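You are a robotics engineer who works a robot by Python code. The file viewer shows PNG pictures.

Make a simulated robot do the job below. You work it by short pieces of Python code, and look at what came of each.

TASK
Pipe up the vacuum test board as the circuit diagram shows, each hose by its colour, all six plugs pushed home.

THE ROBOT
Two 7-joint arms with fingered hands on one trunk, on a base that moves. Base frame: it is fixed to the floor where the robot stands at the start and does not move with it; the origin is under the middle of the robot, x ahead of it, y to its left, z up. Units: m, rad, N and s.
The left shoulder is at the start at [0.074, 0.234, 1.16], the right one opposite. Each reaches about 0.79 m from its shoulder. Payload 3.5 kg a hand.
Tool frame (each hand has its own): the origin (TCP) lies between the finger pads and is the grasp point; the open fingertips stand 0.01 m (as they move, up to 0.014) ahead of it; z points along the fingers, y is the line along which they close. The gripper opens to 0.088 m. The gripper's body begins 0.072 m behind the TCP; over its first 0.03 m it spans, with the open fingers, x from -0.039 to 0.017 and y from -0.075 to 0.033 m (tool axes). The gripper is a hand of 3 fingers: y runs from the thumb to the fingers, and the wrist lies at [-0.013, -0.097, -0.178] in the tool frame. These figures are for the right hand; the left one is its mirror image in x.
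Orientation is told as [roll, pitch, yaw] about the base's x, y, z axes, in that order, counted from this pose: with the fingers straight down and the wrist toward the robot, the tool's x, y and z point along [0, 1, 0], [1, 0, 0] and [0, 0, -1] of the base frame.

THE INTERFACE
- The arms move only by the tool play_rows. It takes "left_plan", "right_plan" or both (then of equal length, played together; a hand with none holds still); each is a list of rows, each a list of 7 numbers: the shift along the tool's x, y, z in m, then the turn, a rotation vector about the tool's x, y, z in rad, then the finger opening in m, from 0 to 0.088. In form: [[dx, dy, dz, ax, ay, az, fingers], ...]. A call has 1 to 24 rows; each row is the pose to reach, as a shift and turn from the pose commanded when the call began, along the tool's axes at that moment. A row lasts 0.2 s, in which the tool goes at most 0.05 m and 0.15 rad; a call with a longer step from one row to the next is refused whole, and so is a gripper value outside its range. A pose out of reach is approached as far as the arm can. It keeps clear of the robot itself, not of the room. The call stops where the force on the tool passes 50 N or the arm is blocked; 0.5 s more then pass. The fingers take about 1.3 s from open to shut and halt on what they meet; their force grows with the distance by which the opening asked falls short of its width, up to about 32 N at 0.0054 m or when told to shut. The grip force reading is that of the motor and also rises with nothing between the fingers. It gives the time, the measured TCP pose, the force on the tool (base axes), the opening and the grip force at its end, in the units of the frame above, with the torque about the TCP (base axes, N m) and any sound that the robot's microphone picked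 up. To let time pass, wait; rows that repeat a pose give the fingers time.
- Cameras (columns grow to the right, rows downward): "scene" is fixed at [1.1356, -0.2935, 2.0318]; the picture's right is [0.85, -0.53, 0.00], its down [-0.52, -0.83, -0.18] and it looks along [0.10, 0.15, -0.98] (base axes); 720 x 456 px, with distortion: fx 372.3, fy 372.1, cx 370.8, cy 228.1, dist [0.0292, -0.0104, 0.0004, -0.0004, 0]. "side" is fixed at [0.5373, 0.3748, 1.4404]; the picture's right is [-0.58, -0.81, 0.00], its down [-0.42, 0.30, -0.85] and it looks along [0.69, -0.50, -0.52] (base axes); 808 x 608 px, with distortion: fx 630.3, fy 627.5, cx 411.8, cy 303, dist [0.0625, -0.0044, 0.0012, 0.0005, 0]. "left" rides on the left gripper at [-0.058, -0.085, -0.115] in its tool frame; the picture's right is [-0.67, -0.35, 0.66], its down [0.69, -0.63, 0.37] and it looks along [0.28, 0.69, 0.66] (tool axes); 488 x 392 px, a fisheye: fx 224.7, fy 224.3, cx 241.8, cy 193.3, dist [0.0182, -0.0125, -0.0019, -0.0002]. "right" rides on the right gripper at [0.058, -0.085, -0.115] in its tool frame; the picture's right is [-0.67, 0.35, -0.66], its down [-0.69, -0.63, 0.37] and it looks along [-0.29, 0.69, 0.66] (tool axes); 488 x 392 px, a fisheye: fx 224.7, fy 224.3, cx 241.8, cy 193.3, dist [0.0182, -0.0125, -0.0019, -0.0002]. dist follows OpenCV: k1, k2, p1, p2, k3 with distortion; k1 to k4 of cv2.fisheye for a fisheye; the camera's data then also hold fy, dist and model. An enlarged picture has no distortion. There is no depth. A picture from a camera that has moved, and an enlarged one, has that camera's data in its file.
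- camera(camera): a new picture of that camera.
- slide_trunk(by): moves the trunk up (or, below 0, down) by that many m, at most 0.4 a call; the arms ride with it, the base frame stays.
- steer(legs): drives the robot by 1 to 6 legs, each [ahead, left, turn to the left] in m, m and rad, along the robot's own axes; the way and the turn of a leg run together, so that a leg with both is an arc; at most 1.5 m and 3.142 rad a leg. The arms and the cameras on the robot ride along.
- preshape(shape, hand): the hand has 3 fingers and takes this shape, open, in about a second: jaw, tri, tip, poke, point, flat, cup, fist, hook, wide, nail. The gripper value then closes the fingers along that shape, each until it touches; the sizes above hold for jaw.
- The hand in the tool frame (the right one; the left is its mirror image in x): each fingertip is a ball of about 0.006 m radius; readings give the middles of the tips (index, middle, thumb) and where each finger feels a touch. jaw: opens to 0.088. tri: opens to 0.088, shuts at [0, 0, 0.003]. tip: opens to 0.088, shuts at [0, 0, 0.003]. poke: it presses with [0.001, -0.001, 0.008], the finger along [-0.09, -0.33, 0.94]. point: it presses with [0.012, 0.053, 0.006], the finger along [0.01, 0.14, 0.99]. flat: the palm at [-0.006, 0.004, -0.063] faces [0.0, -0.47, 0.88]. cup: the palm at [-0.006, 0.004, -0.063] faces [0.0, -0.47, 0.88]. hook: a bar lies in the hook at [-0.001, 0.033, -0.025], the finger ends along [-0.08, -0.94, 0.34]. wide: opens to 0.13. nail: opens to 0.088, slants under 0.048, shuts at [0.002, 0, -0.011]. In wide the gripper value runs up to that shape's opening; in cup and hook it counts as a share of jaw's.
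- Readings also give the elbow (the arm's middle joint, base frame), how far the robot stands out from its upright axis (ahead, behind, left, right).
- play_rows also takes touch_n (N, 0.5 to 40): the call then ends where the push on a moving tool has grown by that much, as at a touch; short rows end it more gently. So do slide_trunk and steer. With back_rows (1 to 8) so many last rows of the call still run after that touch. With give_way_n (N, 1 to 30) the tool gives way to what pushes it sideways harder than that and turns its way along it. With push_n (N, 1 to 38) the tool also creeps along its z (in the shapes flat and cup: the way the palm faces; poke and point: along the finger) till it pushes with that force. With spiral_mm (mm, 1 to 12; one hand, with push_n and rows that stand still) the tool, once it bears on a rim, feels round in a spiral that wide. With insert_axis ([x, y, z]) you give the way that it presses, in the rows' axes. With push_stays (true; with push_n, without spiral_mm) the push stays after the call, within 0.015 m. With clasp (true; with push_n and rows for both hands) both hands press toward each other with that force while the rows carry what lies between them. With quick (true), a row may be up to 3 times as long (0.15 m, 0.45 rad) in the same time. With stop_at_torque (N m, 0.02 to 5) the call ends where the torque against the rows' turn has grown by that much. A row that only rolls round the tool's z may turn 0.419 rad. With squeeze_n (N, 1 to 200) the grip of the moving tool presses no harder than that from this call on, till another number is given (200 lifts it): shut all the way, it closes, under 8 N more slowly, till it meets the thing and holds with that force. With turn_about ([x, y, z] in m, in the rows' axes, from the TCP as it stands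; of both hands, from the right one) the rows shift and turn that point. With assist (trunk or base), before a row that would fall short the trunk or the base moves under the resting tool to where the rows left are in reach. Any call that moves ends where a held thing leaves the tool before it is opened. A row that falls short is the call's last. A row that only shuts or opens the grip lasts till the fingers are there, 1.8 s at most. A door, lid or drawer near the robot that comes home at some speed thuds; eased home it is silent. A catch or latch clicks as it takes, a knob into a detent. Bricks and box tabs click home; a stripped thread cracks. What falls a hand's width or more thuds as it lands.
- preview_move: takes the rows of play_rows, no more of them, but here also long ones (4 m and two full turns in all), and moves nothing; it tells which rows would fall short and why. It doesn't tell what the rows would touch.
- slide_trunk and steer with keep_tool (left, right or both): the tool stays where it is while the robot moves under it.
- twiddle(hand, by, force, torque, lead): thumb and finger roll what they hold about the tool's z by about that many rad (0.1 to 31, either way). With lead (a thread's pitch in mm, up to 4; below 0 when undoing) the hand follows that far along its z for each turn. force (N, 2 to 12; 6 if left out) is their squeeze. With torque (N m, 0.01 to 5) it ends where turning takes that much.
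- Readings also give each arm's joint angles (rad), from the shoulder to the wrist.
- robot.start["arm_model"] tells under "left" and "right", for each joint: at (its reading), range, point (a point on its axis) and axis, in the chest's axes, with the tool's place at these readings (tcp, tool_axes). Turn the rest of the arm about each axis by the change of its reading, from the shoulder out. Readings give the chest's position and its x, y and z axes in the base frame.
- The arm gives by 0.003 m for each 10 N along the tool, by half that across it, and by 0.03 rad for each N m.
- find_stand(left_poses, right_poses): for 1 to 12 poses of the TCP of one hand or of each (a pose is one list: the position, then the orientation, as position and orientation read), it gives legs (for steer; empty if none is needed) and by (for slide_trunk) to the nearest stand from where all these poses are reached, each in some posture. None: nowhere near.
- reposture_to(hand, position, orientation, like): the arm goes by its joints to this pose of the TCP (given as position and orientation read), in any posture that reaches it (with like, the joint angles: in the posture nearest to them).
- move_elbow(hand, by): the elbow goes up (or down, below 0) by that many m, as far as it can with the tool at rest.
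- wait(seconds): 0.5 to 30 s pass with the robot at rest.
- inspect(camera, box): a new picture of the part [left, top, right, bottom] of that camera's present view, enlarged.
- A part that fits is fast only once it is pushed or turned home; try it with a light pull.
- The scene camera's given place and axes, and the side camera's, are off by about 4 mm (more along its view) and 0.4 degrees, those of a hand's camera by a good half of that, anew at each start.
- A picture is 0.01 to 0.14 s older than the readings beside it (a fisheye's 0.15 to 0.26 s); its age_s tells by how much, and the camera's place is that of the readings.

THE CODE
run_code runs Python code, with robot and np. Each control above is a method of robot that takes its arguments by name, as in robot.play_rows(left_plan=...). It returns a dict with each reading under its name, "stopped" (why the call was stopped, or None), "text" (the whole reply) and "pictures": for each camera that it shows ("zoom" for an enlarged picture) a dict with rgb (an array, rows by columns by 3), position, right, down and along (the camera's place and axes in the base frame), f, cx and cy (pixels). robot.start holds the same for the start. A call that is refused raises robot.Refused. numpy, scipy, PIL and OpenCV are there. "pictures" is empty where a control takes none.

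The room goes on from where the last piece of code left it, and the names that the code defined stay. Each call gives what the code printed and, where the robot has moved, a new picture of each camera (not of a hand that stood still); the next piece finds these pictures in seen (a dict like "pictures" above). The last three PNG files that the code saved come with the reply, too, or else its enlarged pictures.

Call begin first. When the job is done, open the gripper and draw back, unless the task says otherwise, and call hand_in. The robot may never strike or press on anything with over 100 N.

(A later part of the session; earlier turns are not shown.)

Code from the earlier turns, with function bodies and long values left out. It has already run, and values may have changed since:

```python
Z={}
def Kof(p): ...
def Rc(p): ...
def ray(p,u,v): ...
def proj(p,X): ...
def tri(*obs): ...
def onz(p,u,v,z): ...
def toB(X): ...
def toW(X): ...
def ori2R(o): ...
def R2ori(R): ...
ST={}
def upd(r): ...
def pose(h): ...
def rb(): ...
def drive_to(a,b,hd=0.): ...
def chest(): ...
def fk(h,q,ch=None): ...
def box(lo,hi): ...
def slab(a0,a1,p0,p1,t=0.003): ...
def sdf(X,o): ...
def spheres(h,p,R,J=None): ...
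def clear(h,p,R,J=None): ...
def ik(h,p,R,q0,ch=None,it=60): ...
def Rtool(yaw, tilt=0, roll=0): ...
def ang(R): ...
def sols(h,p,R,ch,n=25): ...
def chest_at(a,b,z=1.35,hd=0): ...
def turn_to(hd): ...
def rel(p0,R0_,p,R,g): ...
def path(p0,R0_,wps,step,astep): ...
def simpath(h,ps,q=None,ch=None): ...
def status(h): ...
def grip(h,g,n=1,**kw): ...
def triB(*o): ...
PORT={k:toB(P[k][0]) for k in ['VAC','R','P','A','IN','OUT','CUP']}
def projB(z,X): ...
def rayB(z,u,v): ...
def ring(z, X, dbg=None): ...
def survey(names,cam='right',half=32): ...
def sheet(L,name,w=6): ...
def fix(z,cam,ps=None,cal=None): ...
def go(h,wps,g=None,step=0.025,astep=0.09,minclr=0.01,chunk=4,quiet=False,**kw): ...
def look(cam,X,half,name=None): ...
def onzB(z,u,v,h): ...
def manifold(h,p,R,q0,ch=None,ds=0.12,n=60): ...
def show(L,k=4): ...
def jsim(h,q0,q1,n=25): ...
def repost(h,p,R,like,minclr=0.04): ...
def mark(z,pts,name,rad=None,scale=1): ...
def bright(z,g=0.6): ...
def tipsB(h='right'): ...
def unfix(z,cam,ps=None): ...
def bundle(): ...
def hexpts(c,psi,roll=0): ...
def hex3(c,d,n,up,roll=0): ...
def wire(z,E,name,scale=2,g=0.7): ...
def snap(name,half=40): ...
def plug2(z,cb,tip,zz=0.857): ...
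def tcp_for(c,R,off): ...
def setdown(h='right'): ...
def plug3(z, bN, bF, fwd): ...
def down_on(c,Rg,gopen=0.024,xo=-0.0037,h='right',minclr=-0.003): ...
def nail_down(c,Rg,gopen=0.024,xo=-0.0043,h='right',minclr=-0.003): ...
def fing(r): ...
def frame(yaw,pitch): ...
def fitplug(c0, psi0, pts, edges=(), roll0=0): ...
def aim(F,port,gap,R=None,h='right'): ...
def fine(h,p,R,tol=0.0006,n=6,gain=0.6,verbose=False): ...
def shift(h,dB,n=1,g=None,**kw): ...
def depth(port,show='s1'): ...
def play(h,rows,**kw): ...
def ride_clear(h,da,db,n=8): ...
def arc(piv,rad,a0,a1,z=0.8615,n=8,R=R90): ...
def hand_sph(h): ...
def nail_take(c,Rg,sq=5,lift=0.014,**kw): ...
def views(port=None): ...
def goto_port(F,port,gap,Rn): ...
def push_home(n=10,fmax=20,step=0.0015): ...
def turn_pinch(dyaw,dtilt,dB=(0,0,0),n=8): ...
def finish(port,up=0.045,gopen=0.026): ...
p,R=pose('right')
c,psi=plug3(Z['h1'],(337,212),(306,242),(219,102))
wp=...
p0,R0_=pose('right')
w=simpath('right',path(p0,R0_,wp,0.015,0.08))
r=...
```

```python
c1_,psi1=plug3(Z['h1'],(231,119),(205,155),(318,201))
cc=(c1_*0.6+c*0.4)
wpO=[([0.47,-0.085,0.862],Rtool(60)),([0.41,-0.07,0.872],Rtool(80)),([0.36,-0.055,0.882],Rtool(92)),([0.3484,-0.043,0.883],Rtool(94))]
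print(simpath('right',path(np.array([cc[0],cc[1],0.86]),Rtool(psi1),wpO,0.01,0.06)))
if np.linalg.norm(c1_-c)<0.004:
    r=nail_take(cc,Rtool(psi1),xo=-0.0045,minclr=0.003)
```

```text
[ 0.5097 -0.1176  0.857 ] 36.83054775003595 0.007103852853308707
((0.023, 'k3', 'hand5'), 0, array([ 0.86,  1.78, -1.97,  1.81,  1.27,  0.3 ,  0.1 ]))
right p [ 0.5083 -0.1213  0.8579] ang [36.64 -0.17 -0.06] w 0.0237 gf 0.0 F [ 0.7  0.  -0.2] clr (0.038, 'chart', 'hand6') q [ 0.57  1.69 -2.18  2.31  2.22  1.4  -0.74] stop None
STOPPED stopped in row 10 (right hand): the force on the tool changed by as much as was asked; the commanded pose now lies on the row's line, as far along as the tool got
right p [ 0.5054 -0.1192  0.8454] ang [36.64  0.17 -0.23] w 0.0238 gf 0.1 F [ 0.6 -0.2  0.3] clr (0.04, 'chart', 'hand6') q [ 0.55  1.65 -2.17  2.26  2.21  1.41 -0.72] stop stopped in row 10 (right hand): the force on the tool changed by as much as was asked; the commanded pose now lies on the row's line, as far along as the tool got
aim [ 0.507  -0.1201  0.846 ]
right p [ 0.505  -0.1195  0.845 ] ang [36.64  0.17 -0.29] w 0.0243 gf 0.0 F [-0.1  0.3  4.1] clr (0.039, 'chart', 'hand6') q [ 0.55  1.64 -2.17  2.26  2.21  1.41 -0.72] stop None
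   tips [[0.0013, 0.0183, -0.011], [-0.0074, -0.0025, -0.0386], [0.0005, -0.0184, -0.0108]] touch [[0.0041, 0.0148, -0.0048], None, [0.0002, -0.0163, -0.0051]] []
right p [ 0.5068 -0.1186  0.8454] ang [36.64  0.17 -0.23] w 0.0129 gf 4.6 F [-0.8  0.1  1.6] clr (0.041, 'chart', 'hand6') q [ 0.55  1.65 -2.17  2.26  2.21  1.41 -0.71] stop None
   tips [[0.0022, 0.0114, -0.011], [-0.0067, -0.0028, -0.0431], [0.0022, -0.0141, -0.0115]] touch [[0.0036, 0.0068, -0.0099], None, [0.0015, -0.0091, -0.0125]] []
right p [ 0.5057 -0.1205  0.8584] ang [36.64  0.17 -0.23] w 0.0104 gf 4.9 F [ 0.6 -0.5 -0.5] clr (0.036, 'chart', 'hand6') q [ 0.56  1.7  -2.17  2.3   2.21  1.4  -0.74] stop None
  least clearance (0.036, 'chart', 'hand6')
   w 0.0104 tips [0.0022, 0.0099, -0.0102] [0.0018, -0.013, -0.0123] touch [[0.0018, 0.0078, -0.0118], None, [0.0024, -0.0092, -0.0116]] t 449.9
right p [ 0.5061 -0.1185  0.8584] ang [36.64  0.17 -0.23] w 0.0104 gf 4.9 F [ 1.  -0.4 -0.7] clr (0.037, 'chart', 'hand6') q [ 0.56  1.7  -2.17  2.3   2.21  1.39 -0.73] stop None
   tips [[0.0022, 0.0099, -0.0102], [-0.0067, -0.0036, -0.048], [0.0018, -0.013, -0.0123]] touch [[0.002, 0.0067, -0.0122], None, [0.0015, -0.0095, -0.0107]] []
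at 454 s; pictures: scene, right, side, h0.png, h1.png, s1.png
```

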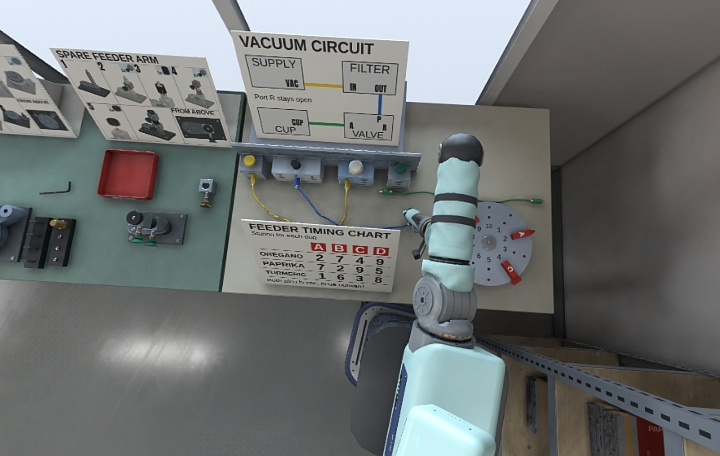

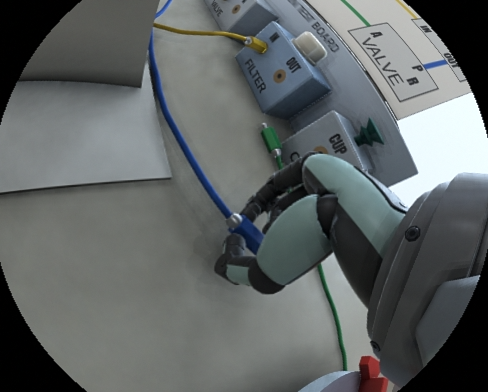

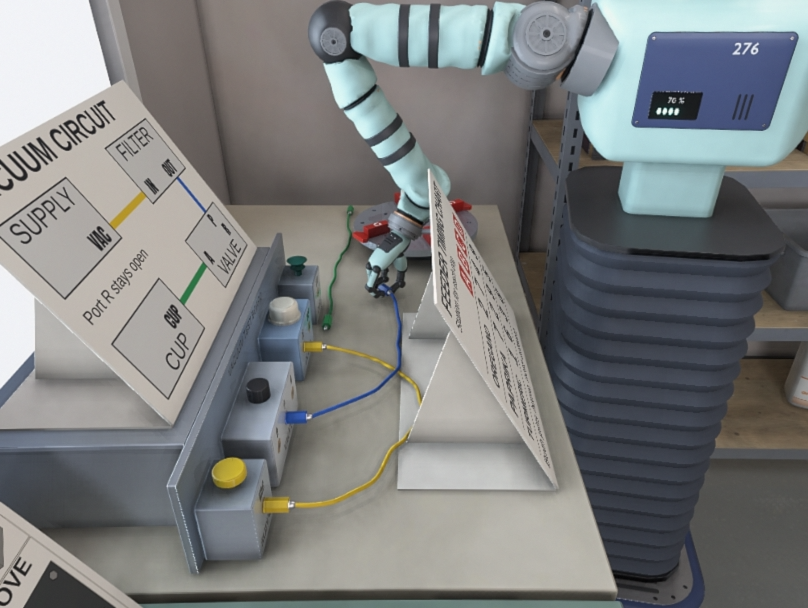

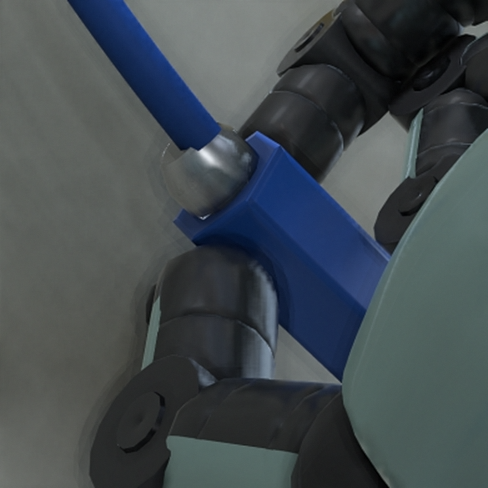

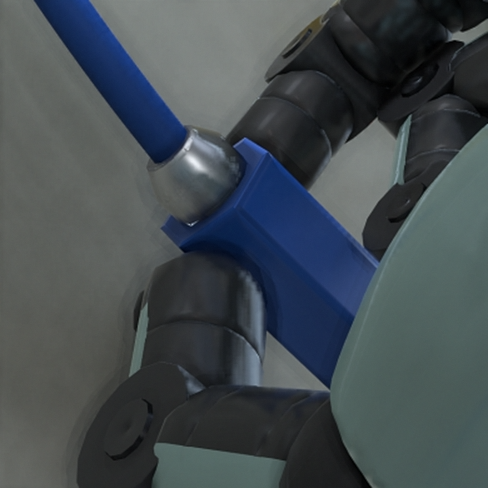

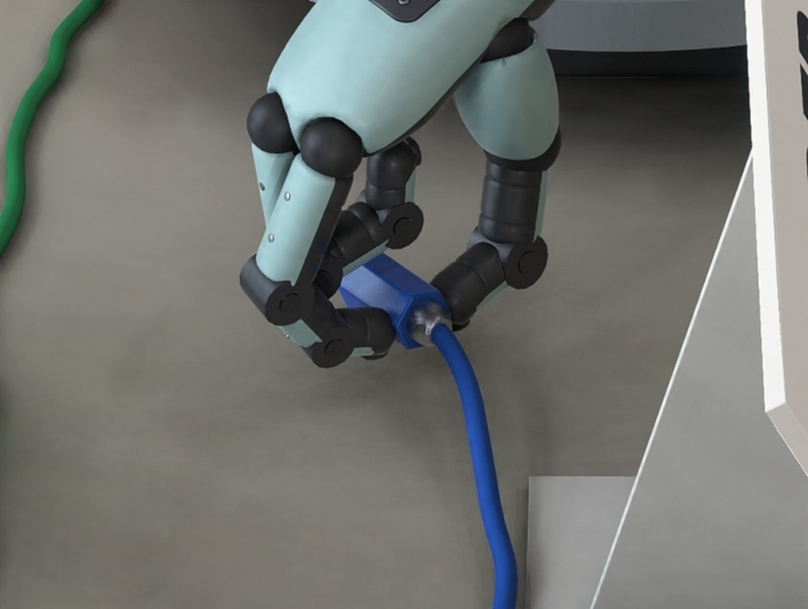

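```python
r=go('right',[([0.47,-0.09,0.862],Rtool(60)),([0.41,-0.07,0.872],Rtool(80))],step=0.008,astep=0.06,chunk=6,minclr=0.005)
if r: fing(r)
upd(robot.wait(seconds=0.5))
look('right',tipsB()[[0,2]].mean(0),40,'h1');look('side',[0.3,-0.1,0.857],100,'s1')
```

```text
right p [ 0.4092 -0.0692  0.8732] ang [79.9   0.11  0.23] w 0.0102 gf 5.0 F [ 0.2 -0.6 -0.5] clr (0.046, 'filt', 'hand8') q [ 0.73  1.84 -2.02  2.02  1.92  0.54 -0.56] stop None
  least clearance (0.046, 'filt', 'hand8')
   w 0.0102 tips [0.0022, 0.0099, -0.0102] [0.0018, -0.013, -0.0123] touch [[0.002, 0.0053, -0.0112], None, [0.0012, -0.0092, -0.0102]] t 458.2
at 459 s; pictures: scene, right, side, h1.png, s1.png
```

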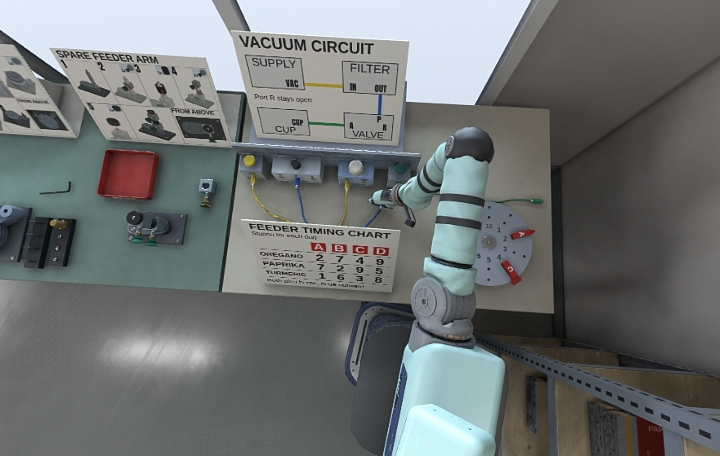

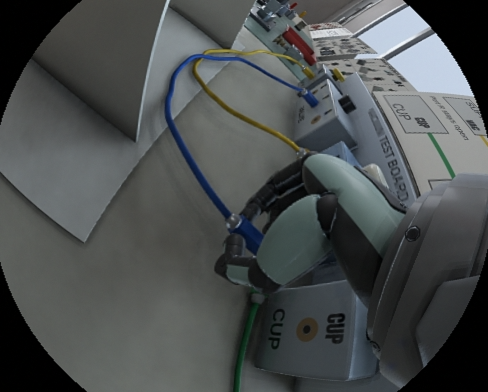

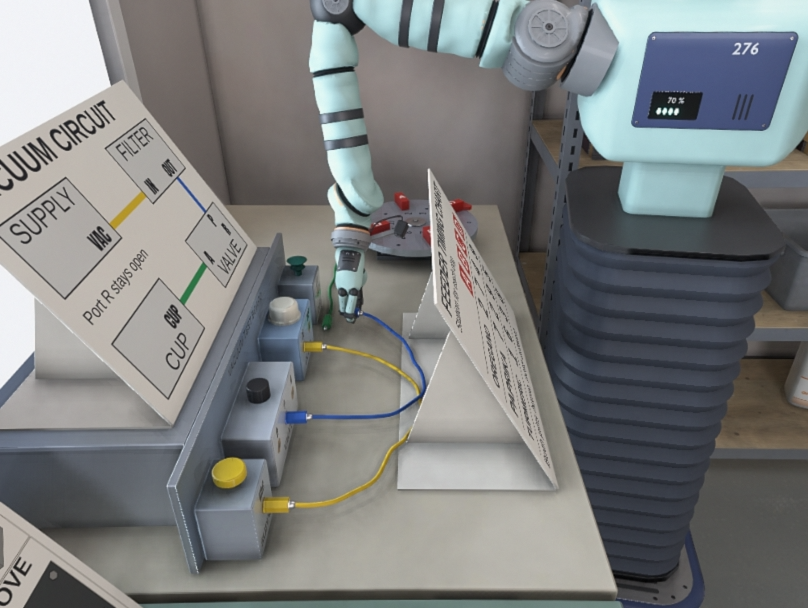

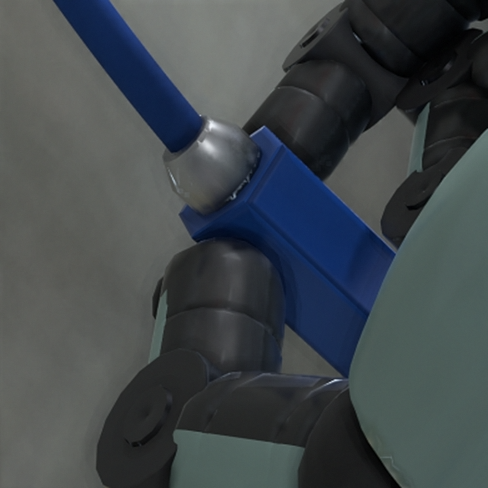

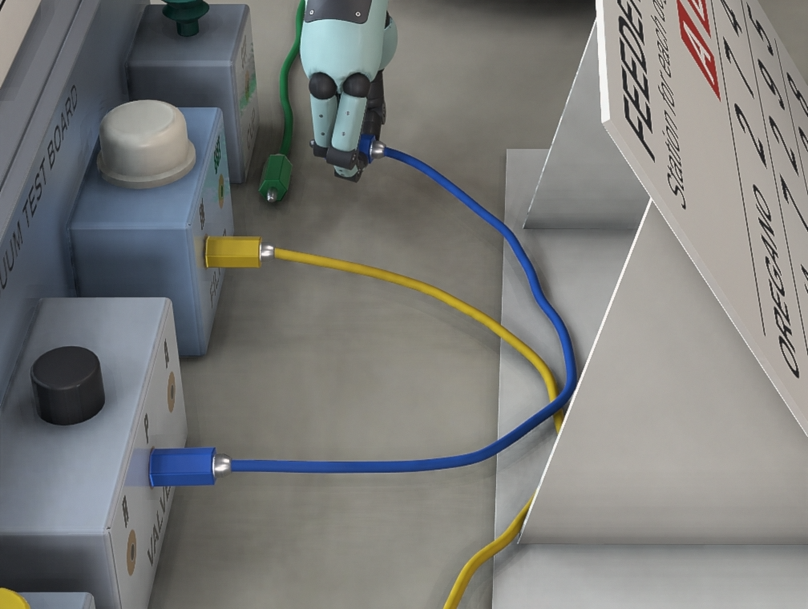

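```python
r=go('right',[([0.37,-0.055,0.881],Rtool(90)),([0.3494,-0.043,0.883],Rtool(94))],step=0.006,astep=0.05,chunk=6,minclr=0.003)
if r: fing(r)
upd(robot.wait(seconds=0.5))
views('OUT')
```

```text
right p [ 0.3494 -0.0448  0.8844] ang [93.82 -0.34 -0.11] w 0.0097 gf 4.7 F [0.1 0.2 0.4] clr (0.025, 'k3', 'hand5') q [ 0.8   1.8  -1.9   1.83  1.3   0.29  0.06] stop None
  least clearance (0.025, 'k3', 'hand5')
   w 0.0097 tips [0.0032, 0.01, -0.0116] [0.0029, -0.0141, -0.0109] touch [[0.0029, 0.005, -0.0126], None, [0.0025, -0.008, -0.0107]] t 461.8
port px side [249.1599 315.5243]
at 462 s; pictures: scene, right, side, h1.png, s1.png, c1.png
```

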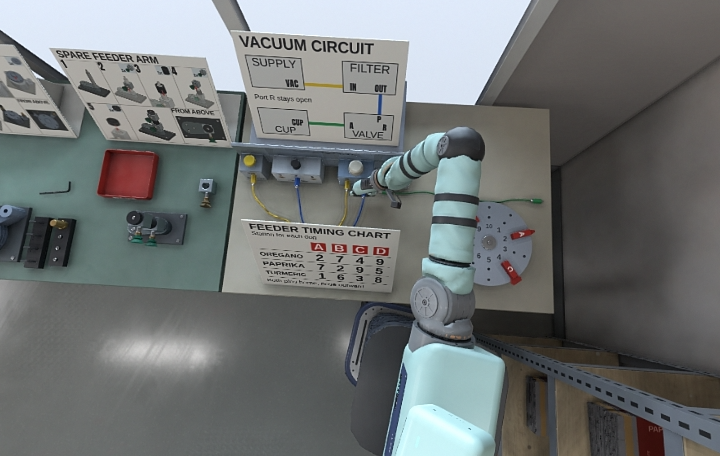

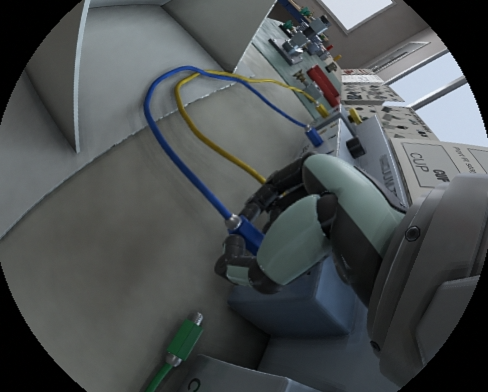

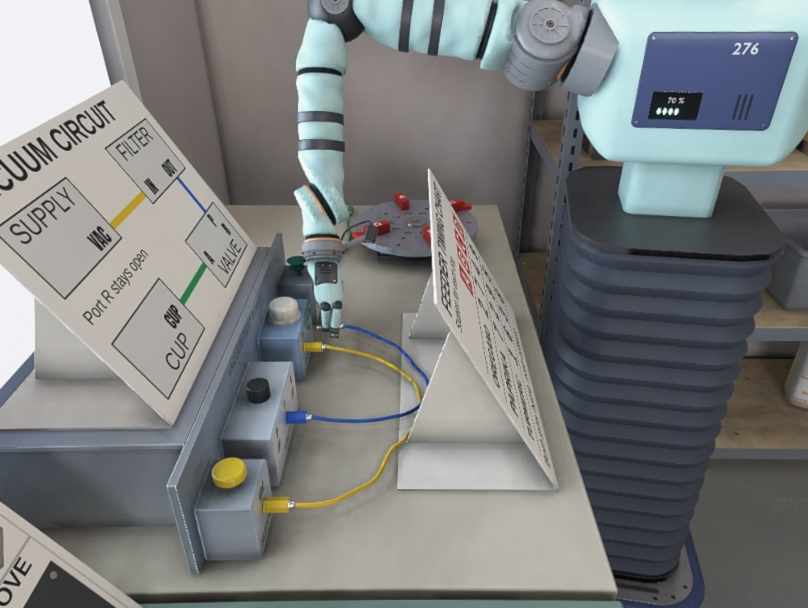

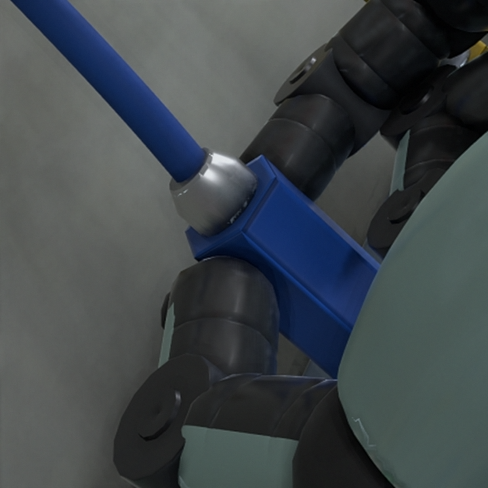

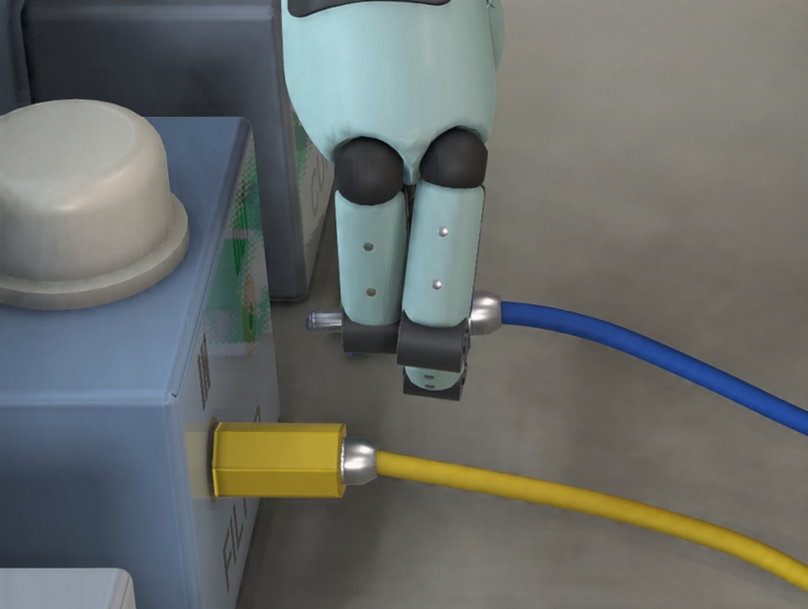

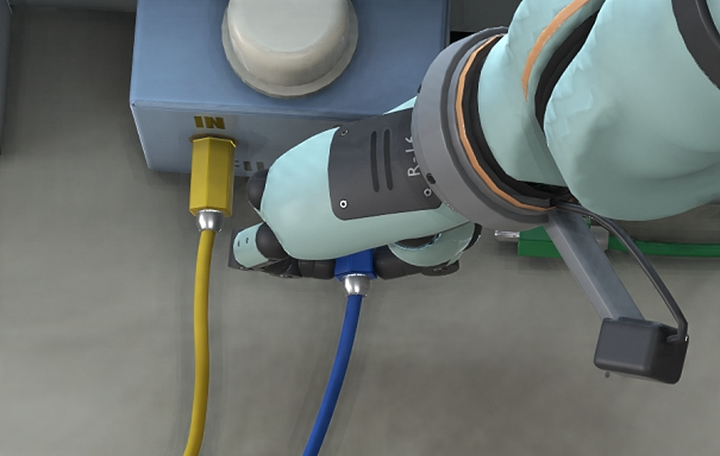

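```python
F=fitplug(np.array([0.3494,-0.04,0.895]),90,[(Z['h1'],(190,166),-0.0203),(Z['s1'],(501,313),-0.0203),(Z['c1'],(355,294),-0.0203),(Z['s1'],(305,321),0.021)],[(Z['h1'],(244,232),(352,328)),(Z['h1'],(279,179),(378,263))])
print(PORT['OUT'])
```

```text
c [ 0.3477 -0.0378  0.8957] yaw,pitch,roll [96.9  1.4 25. ] tip [ 0.3451 -0.0159  0.8962] cost 3.0
[ 0.3494 -0.0039  0.8948]
at 462 s; pictures: none, as the robot has not moved
```

```python
r=play('right',[[0,0,0,0,0,0,0.0]]*3,squeeze_n=9)
r=goto_port(F,'OUT',0.003,Rtool(88.5,0))
upd(robot.wait(seconds=0.5))
views('OUT')
```

```text
right p [ 0.3497 -0.0447  0.8844] ang [93.82 -0.34 -0.11] w 0.0096 gf 9.2 F [ 0.4 -0.8  0. ] clr (0.025, 'k3', 'hand5') q [ 0.8   1.8  -1.9   1.83  1.31  0.29  0.06] stop None
   tips [[0.0032, 0.01, -0.0116], [-0.0067, -0.0024, -0.0476], [0.0035, -0.0127, -0.0117]] touch [[0.0026, 0.0053, -0.012], None, [0.002, -0.0092, -0.0116]] []
aim [ 0.3514 -0.036   0.8832]
right p [ 0.3503 -0.0331  0.8822] ang [88.78  0.23  0.11] w 0.0096 gf 9.1 F [-0.2  1.   0. ] clr (0.014, 'k3', 'hand5') q [ 0.78  1.8  -1.89  1.82  1.45  0.29  0.  ] stop None
  least clearance (0.014, 'k3', 'hand5')
port px side [302.8599 308.5243]
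at 464 s; pictures: scene, right, side, h1.png, s1.png, c1.png
```

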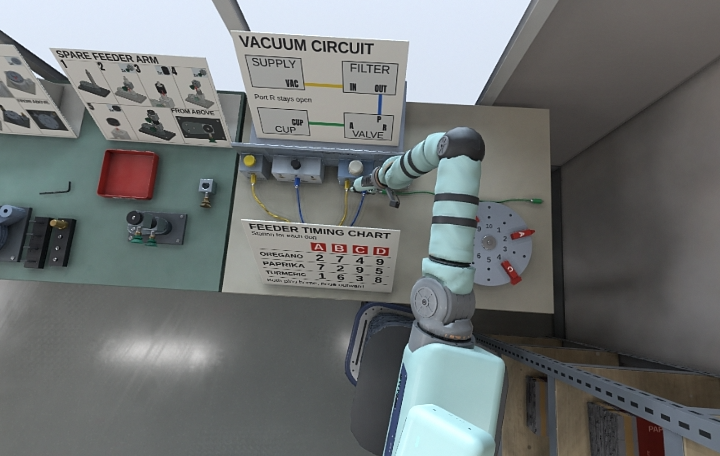

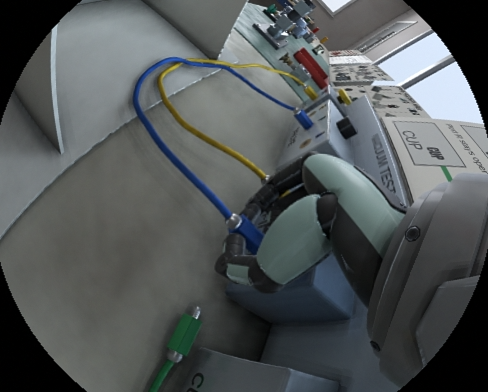

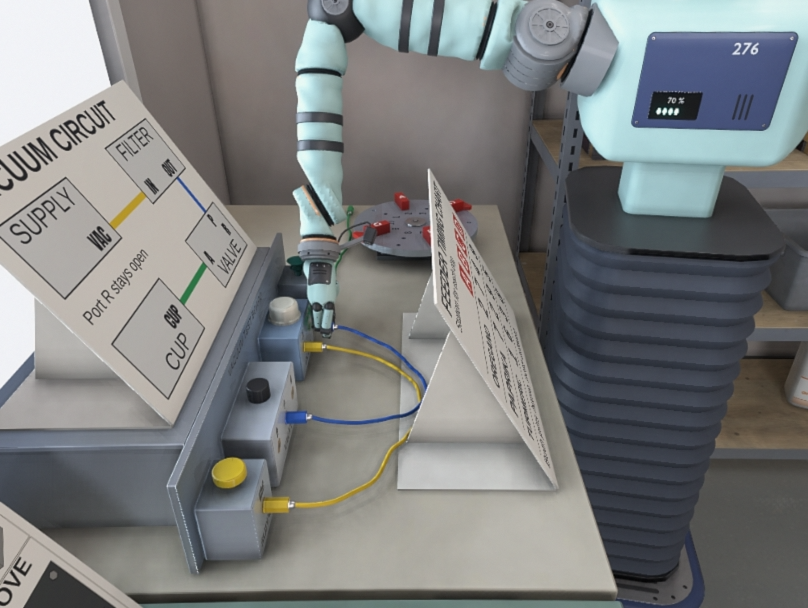

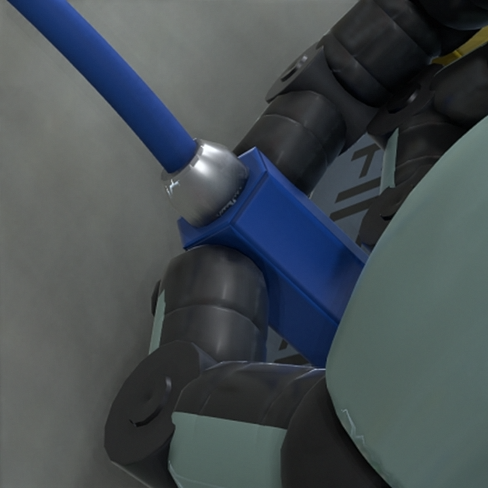

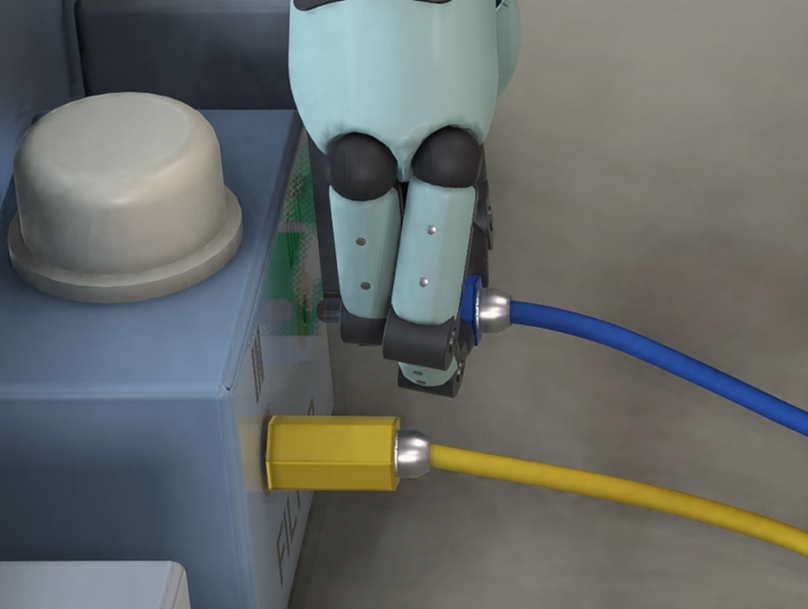

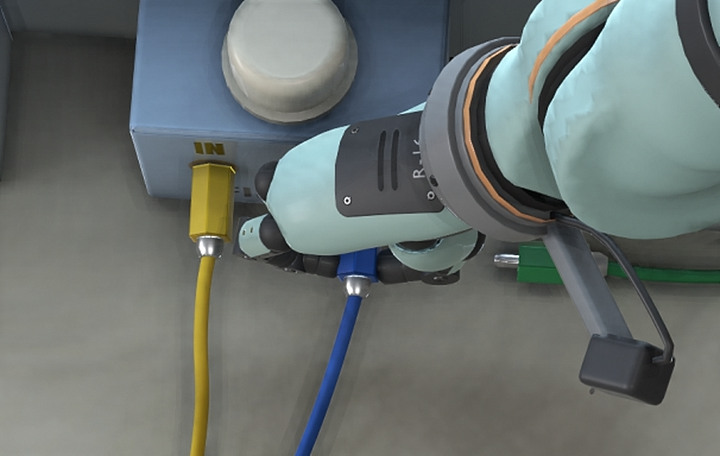

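```python
F=fitplug(np.array([0.3494,-0.03,0.895]),90,[(Z['h1'],(182,156),-0.0203),(Z['s1'],(511,311),-0.0203),(Z['c1'],(355,295),-0.0203),(Z['s1'],(318,309),0.021)],[(Z['h1'],(236,223),(337,322)),(Z['h1'],(272,171),(364,259))])
e=PORT['OUT']-F['tip'];print(e)
if abs(e[0])<0.0012 and abs(e[2])<0.0012:
    r=shift('right',[e[0]*0.5,0.012,e[2]*0.5],12,touch_n=4)
    upd(robot.wait(seconds=0.5));status('right')
    views('OUT');depth('OUT','s0')
```

```text
c [ 0.3497 -0.0283  0.8943] yaw,pitch,roll [89.2 -0.1 22.5] tip [ 0.35   -0.0063  0.8943] cost 2.7
[-0.0005  0.0025  0.0005]
right p [ 0.3504 -0.0278  0.8817] ang [88.78  0.23  0.11] w 0.009 gf 8.8 F [-0.6 -3.1 -0.5] clr (0.009, 'k3', 'hand5') q [ 0.78  1.8  -1.9   1.79  1.36  0.29  0.09] stop stopped in row 10 (right hand): the force on the tool changed by as much as was asked; the commanded pose now lies on the row's line, as far along as the tool got
   tips [[0.0032, 0.01, -0.0116], [-0.0066, -0.0017, -0.0491], [0.0033, -0.0124, -0.0123]] touch [[0.003, 0.0065, -0.0113], None, [0.0032, -0.0082, -0.0106]] ["stopped in row 10 (right hand): the force on the tool changed by as much as was asked; the commanded pose now lies on the row's line, as far along as the tool got"]
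right p [ 0.3504 -0.0279  0.8817] ang [88.78  0.23  0.23] w 0.009 gf 9.5 F [-0.5 -3.7  0. ] clr (0.009, 'k3', 'hand5') q [ 0.78  1.8  -1.9   1.79  1.36  0.29  0.09] stop None
port px side [324.5599 308.5243]
port px [311.6478 309.1462] home cone-back px [491.8937 309.1612] hex back [454.3462 309.1581]
at 468 s; pictures: scene, right, side, s1.png, c1.png, s0.png
```

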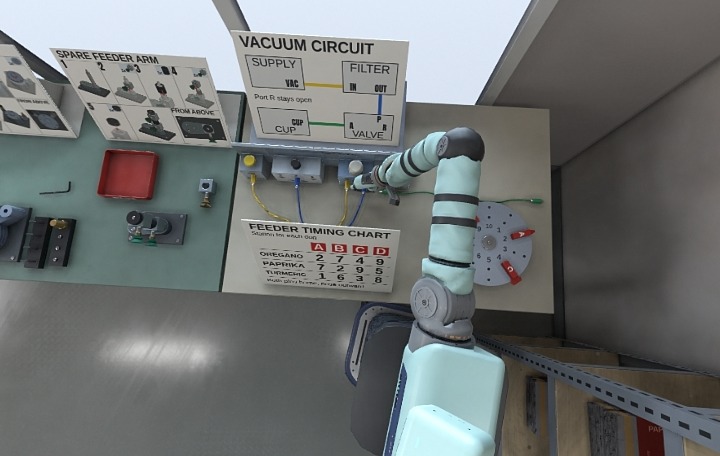

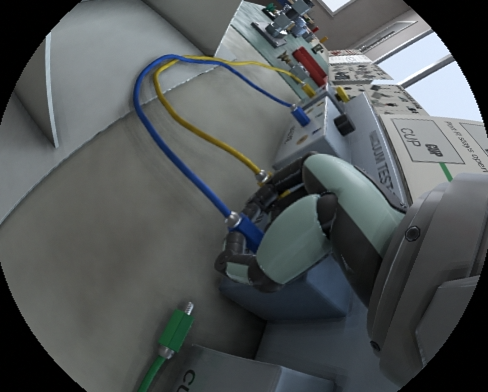

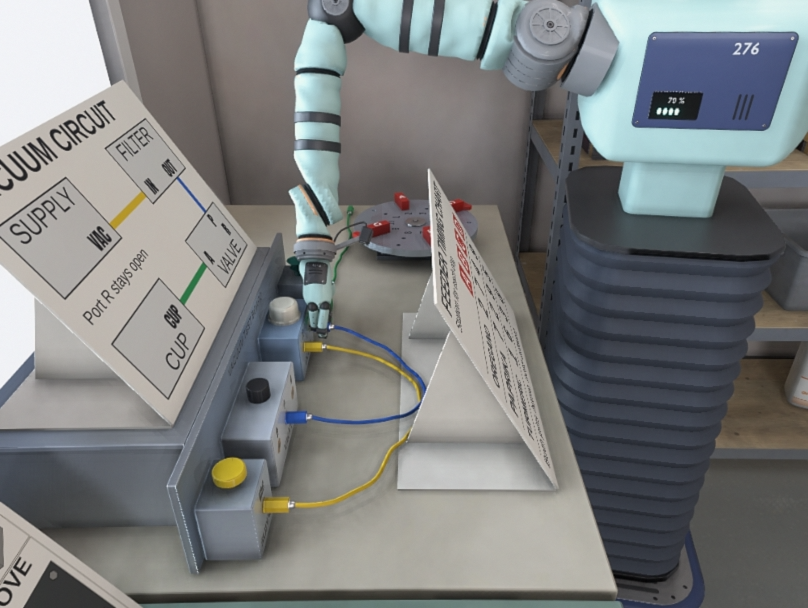

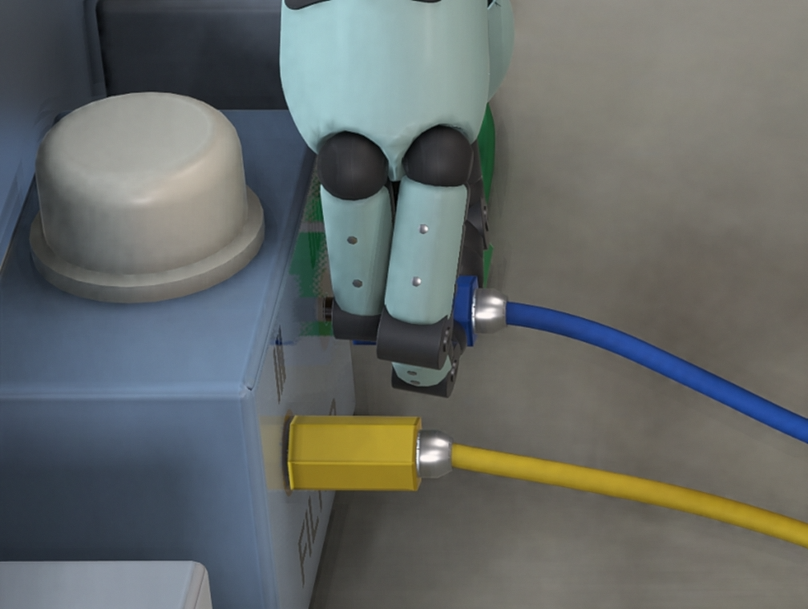

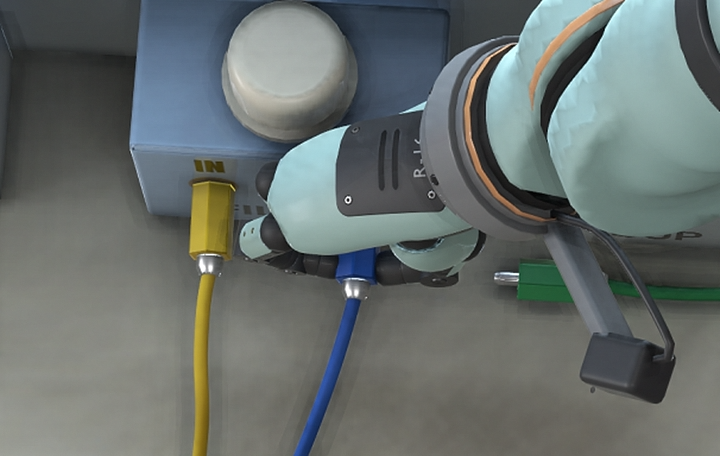

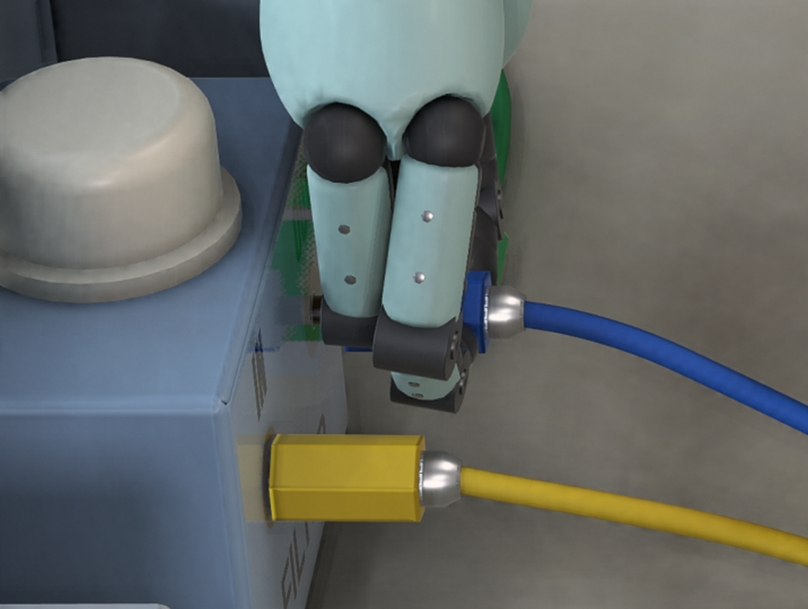

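```python
r=play('right',[[0,0,0,0,0,0,0.0]]*3,squeeze_n=18)
r=turn_pinch(6,-6,dB=(0,0.0005,0.0003))
upd(robot.wait(seconds=0.5)); status('right')
if ST['right_gripper_width']>0.007:
    r=push_home(n=9)
views('OUT');depth('OUT','s0')
```

```text
right p [ 0.3509 -0.0266  0.8819] ang [88.66  0.11  0.11] w 0.0079 gf 17.9 F [1.4 0.5 0.5] clr (0.008, 'k3', 'hand5') q [ 0.78  1.79 -1.9   1.79  1.36  0.29  0.09] stop None
   tips [[0.0057, 0.0081, -0.011], [-0.0066, -0.0017, -0.0491], [0.0033, -0.0124, -0.0123]] touch [[0.0065, 0.0063, -0.0114], None, [0.0028, -0.0079, -0.0113]] []
right p [ 0.349  -0.0255  0.8806] ang [94.45 -5.73  0.06] w 0.0074 gf 17.7 F [ 1.9 -1.4 -0.9] clr (0.012, 'filt', 'hand9') q [ 0.76  1.8  -1.87  1.82  1.55  0.29 -0.24] stop None
   tips [[0.0057, 0.0081, -0.011], [-0.0069, -0.0023, -0.0501], [0.005, -0.0123, -0.012]] touch [[0.0068, 0.0055, -0.0113], None, [0.0051, -0.0088, -0.0109]] []
right p [ 0.3489 -0.026   0.8816] ang [94.56 -6.02  0.11] w 0.0073 gf 18.0 F [ 0.1 -2.  -0.7] clr (0.013, 'filt', 'hand9') q [ 0.76  1.8  -1.87  1.82  1.55  0.29 -0.24] stop None
0 [ 0.349  -0.0253  0.8821] [-0.6 -4.8 -0.8] T [ 0.07 -0.01 -0.03] w 0.0073 [[0.0042, 0.0057, -0.0115], None, [0.0055, -0.0076, -0.011]] [] None
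1 [ 0.3485 -0.0247  0.8826] [ 0.2 -5.3 -0.8] T [ 0.07 -0.01  0.03] w 0.0073 [[0.0047, 0.0059, -0.011], None, [0.0054, -0.0078, -0.0115]] [] None
2 [ 0.3478 -0.0249  0.8833] [ 0.2 -6.5 -2.6] T [ 0.05 -0.04  0.01] w 0.0073 [[0.0043, 0.0058, -0.0107], None, [0.0055, -0.0082, -0.0115]] [] None
3 [ 0.3487 -0.0226  0.882 ] [-0.8 -9.  -1. ] T [ 0.09 -0.01 -0.02] w 0.0073 [[0.0034, 0.006, -0.0114], None, [0.0046, -0.0082, -0.0112]] [] None
4 [ 0.3476 -0.0209  0.8836] [  0.5 -12.1  -2.4] T [ 0.12  0.01 -0.05] w 0.0073 [[0.0041, 0.0061, -0.0106], None, [0.0052, -0.0075, -0.0121]] [] None
5 [ 0.3491 -0.0192  0.8825] [ 0.2 -8.8 -0.7] T [ 0.12  0.01 -0.01] w 0.0068 [[0.004, 0.0055, -0.0105], None, [0.0053, -0.0082, -0.011]] ['heard: snap'] None
port px side [353.2599 308.5243]
port px [311.6478 309.1462] home cone-back px [491.8937 309.1612] hex back [454.3462 309.1581]
at 475 s; pictures: scene, right, side, s1.png, c1.png, s0.png
```

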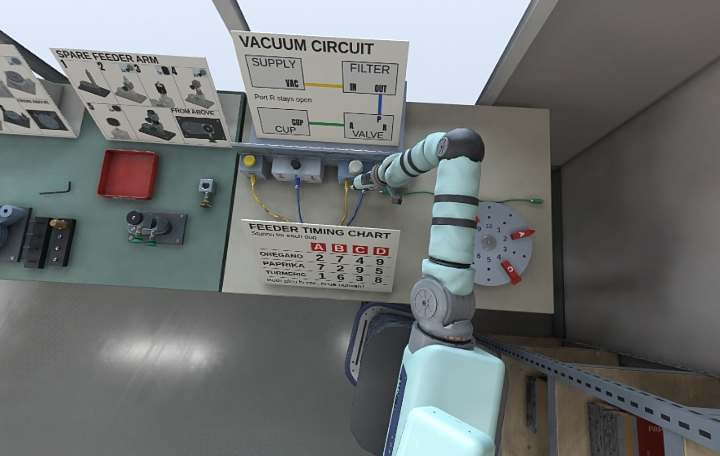

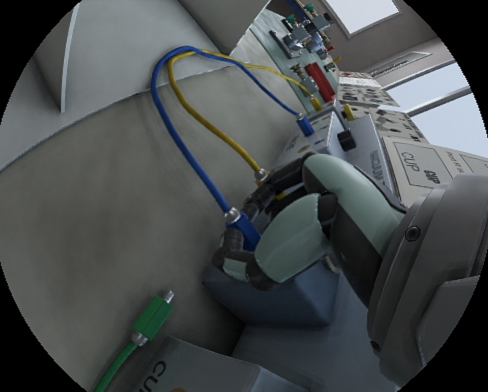

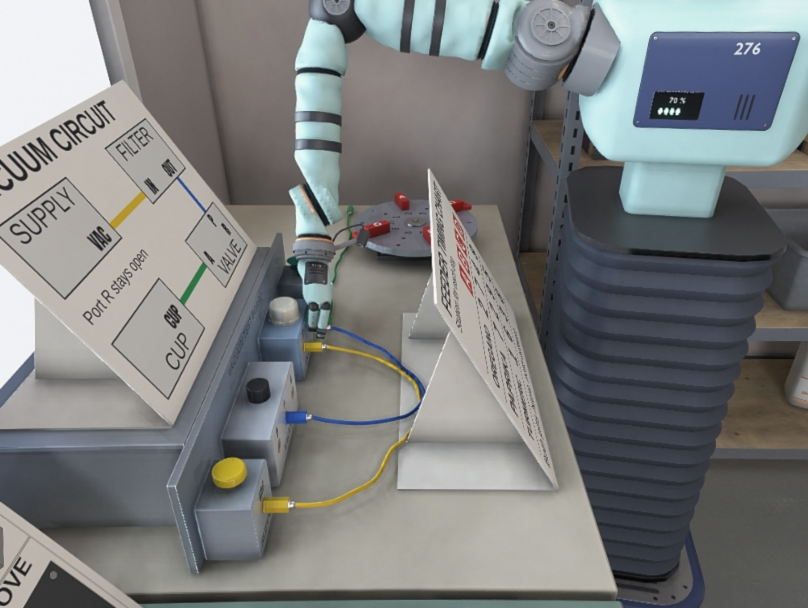

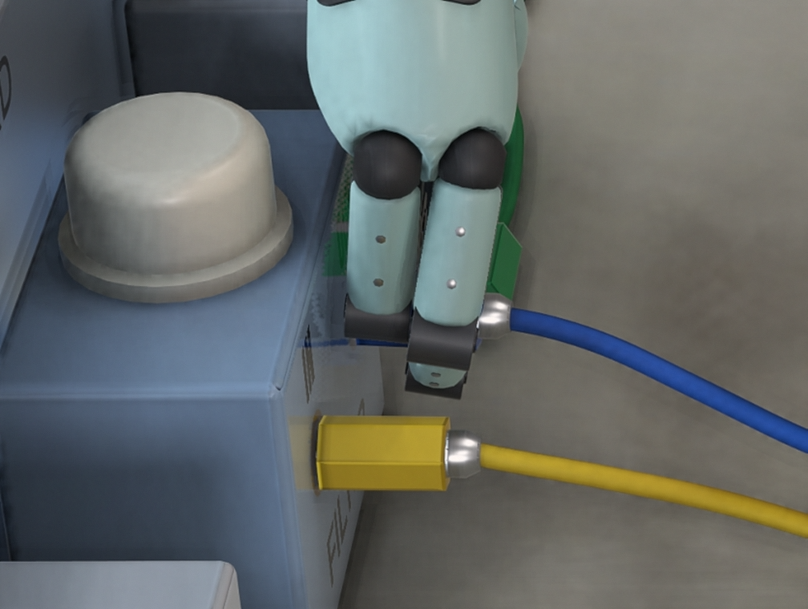

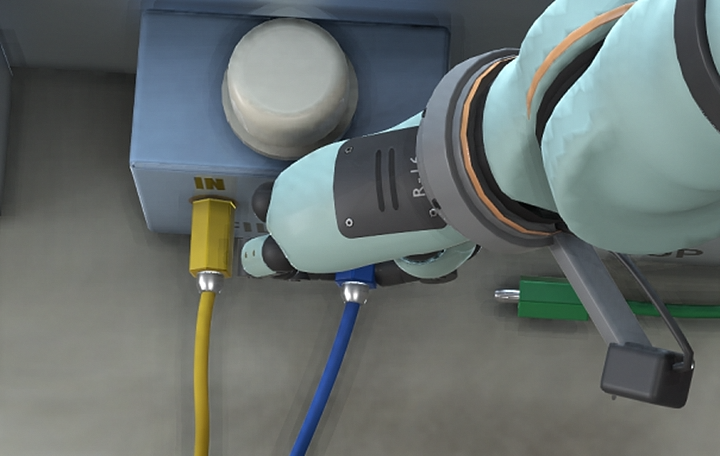

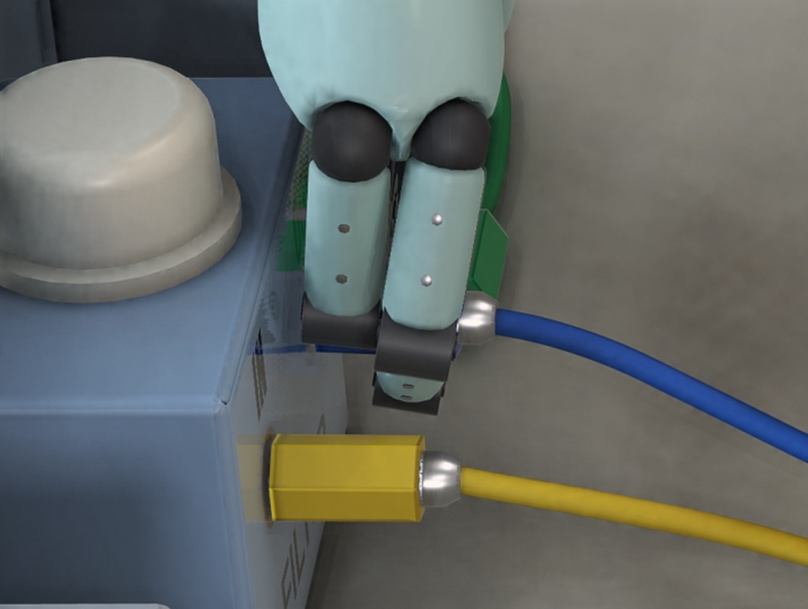

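```python
finish('OUT',gopen=0.021)
look('scene',[0.5,-0.05,0.857],50,'c1')
```

```text
[ 0.3496 -0.0209  0.8819] [2.3 1.4 0.6] []
[ 0.3495 -0.0206  0.8821] [ 1.7  4.6 -0.1] []
port px [311.6478 309.1462] home cone-back px [491.8937 309.1612] hex back [454.3462 309.1581]
[ 0.351  -0.0211  0.8822] [ 3.4  0.9 -0.7] []
right p [ 0.3489 -0.0215  0.8822] ang [94.62 -5.96  0.06] w 0.0226 gf 0.0 F [-1.2 -0.2  0.3] clr (0.009, 'filt', 'hand9') q [ 0.76  1.8  -1.87  1.8   1.5   0.29 -0.19] stop None
   tips [[0.0021, 0.0171, -0.0103], [-0.0071, -0.0031, -0.0394], [0.0008, -0.0182, -0.0109]] touch None []
right p [ 0.3497 -0.0342  0.8847] ang [94.62 -6.07  0.17] w 0.0223 gf 0.0 F [-0.   0.6  0. ] clr (0.022, 'k3', 'hand5') q [ 0.76  1.82 -1.87  1.86  1.66  0.28 -0.36] stop None
   tips [[0.0021, 0.0171, -0.0103], [-0.0071, -0.0031, -0.0394], [0.0028, -0.0176, -0.011]] touch None []
right p [ 0.3485 -0.047   0.9299] ang [90.04  0.   -0.  ] w 0.0223 gf 0.0 F [-0.4 -1.   0.3] clr (0.037, 'k3', 'hand8') q [ 0.79  1.95 -1.8   1.96  1.37  0.17  0.11] stop None
  least clearance (0.037, 'k3', 'hand8')
port px [311.6478 309.1462] home cone-back px [491.8937 309.1612] hex back [454.3462 309.1581]
at 483 s; pictures: scene, right, side, s0.png, s1.png, c1.png
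```

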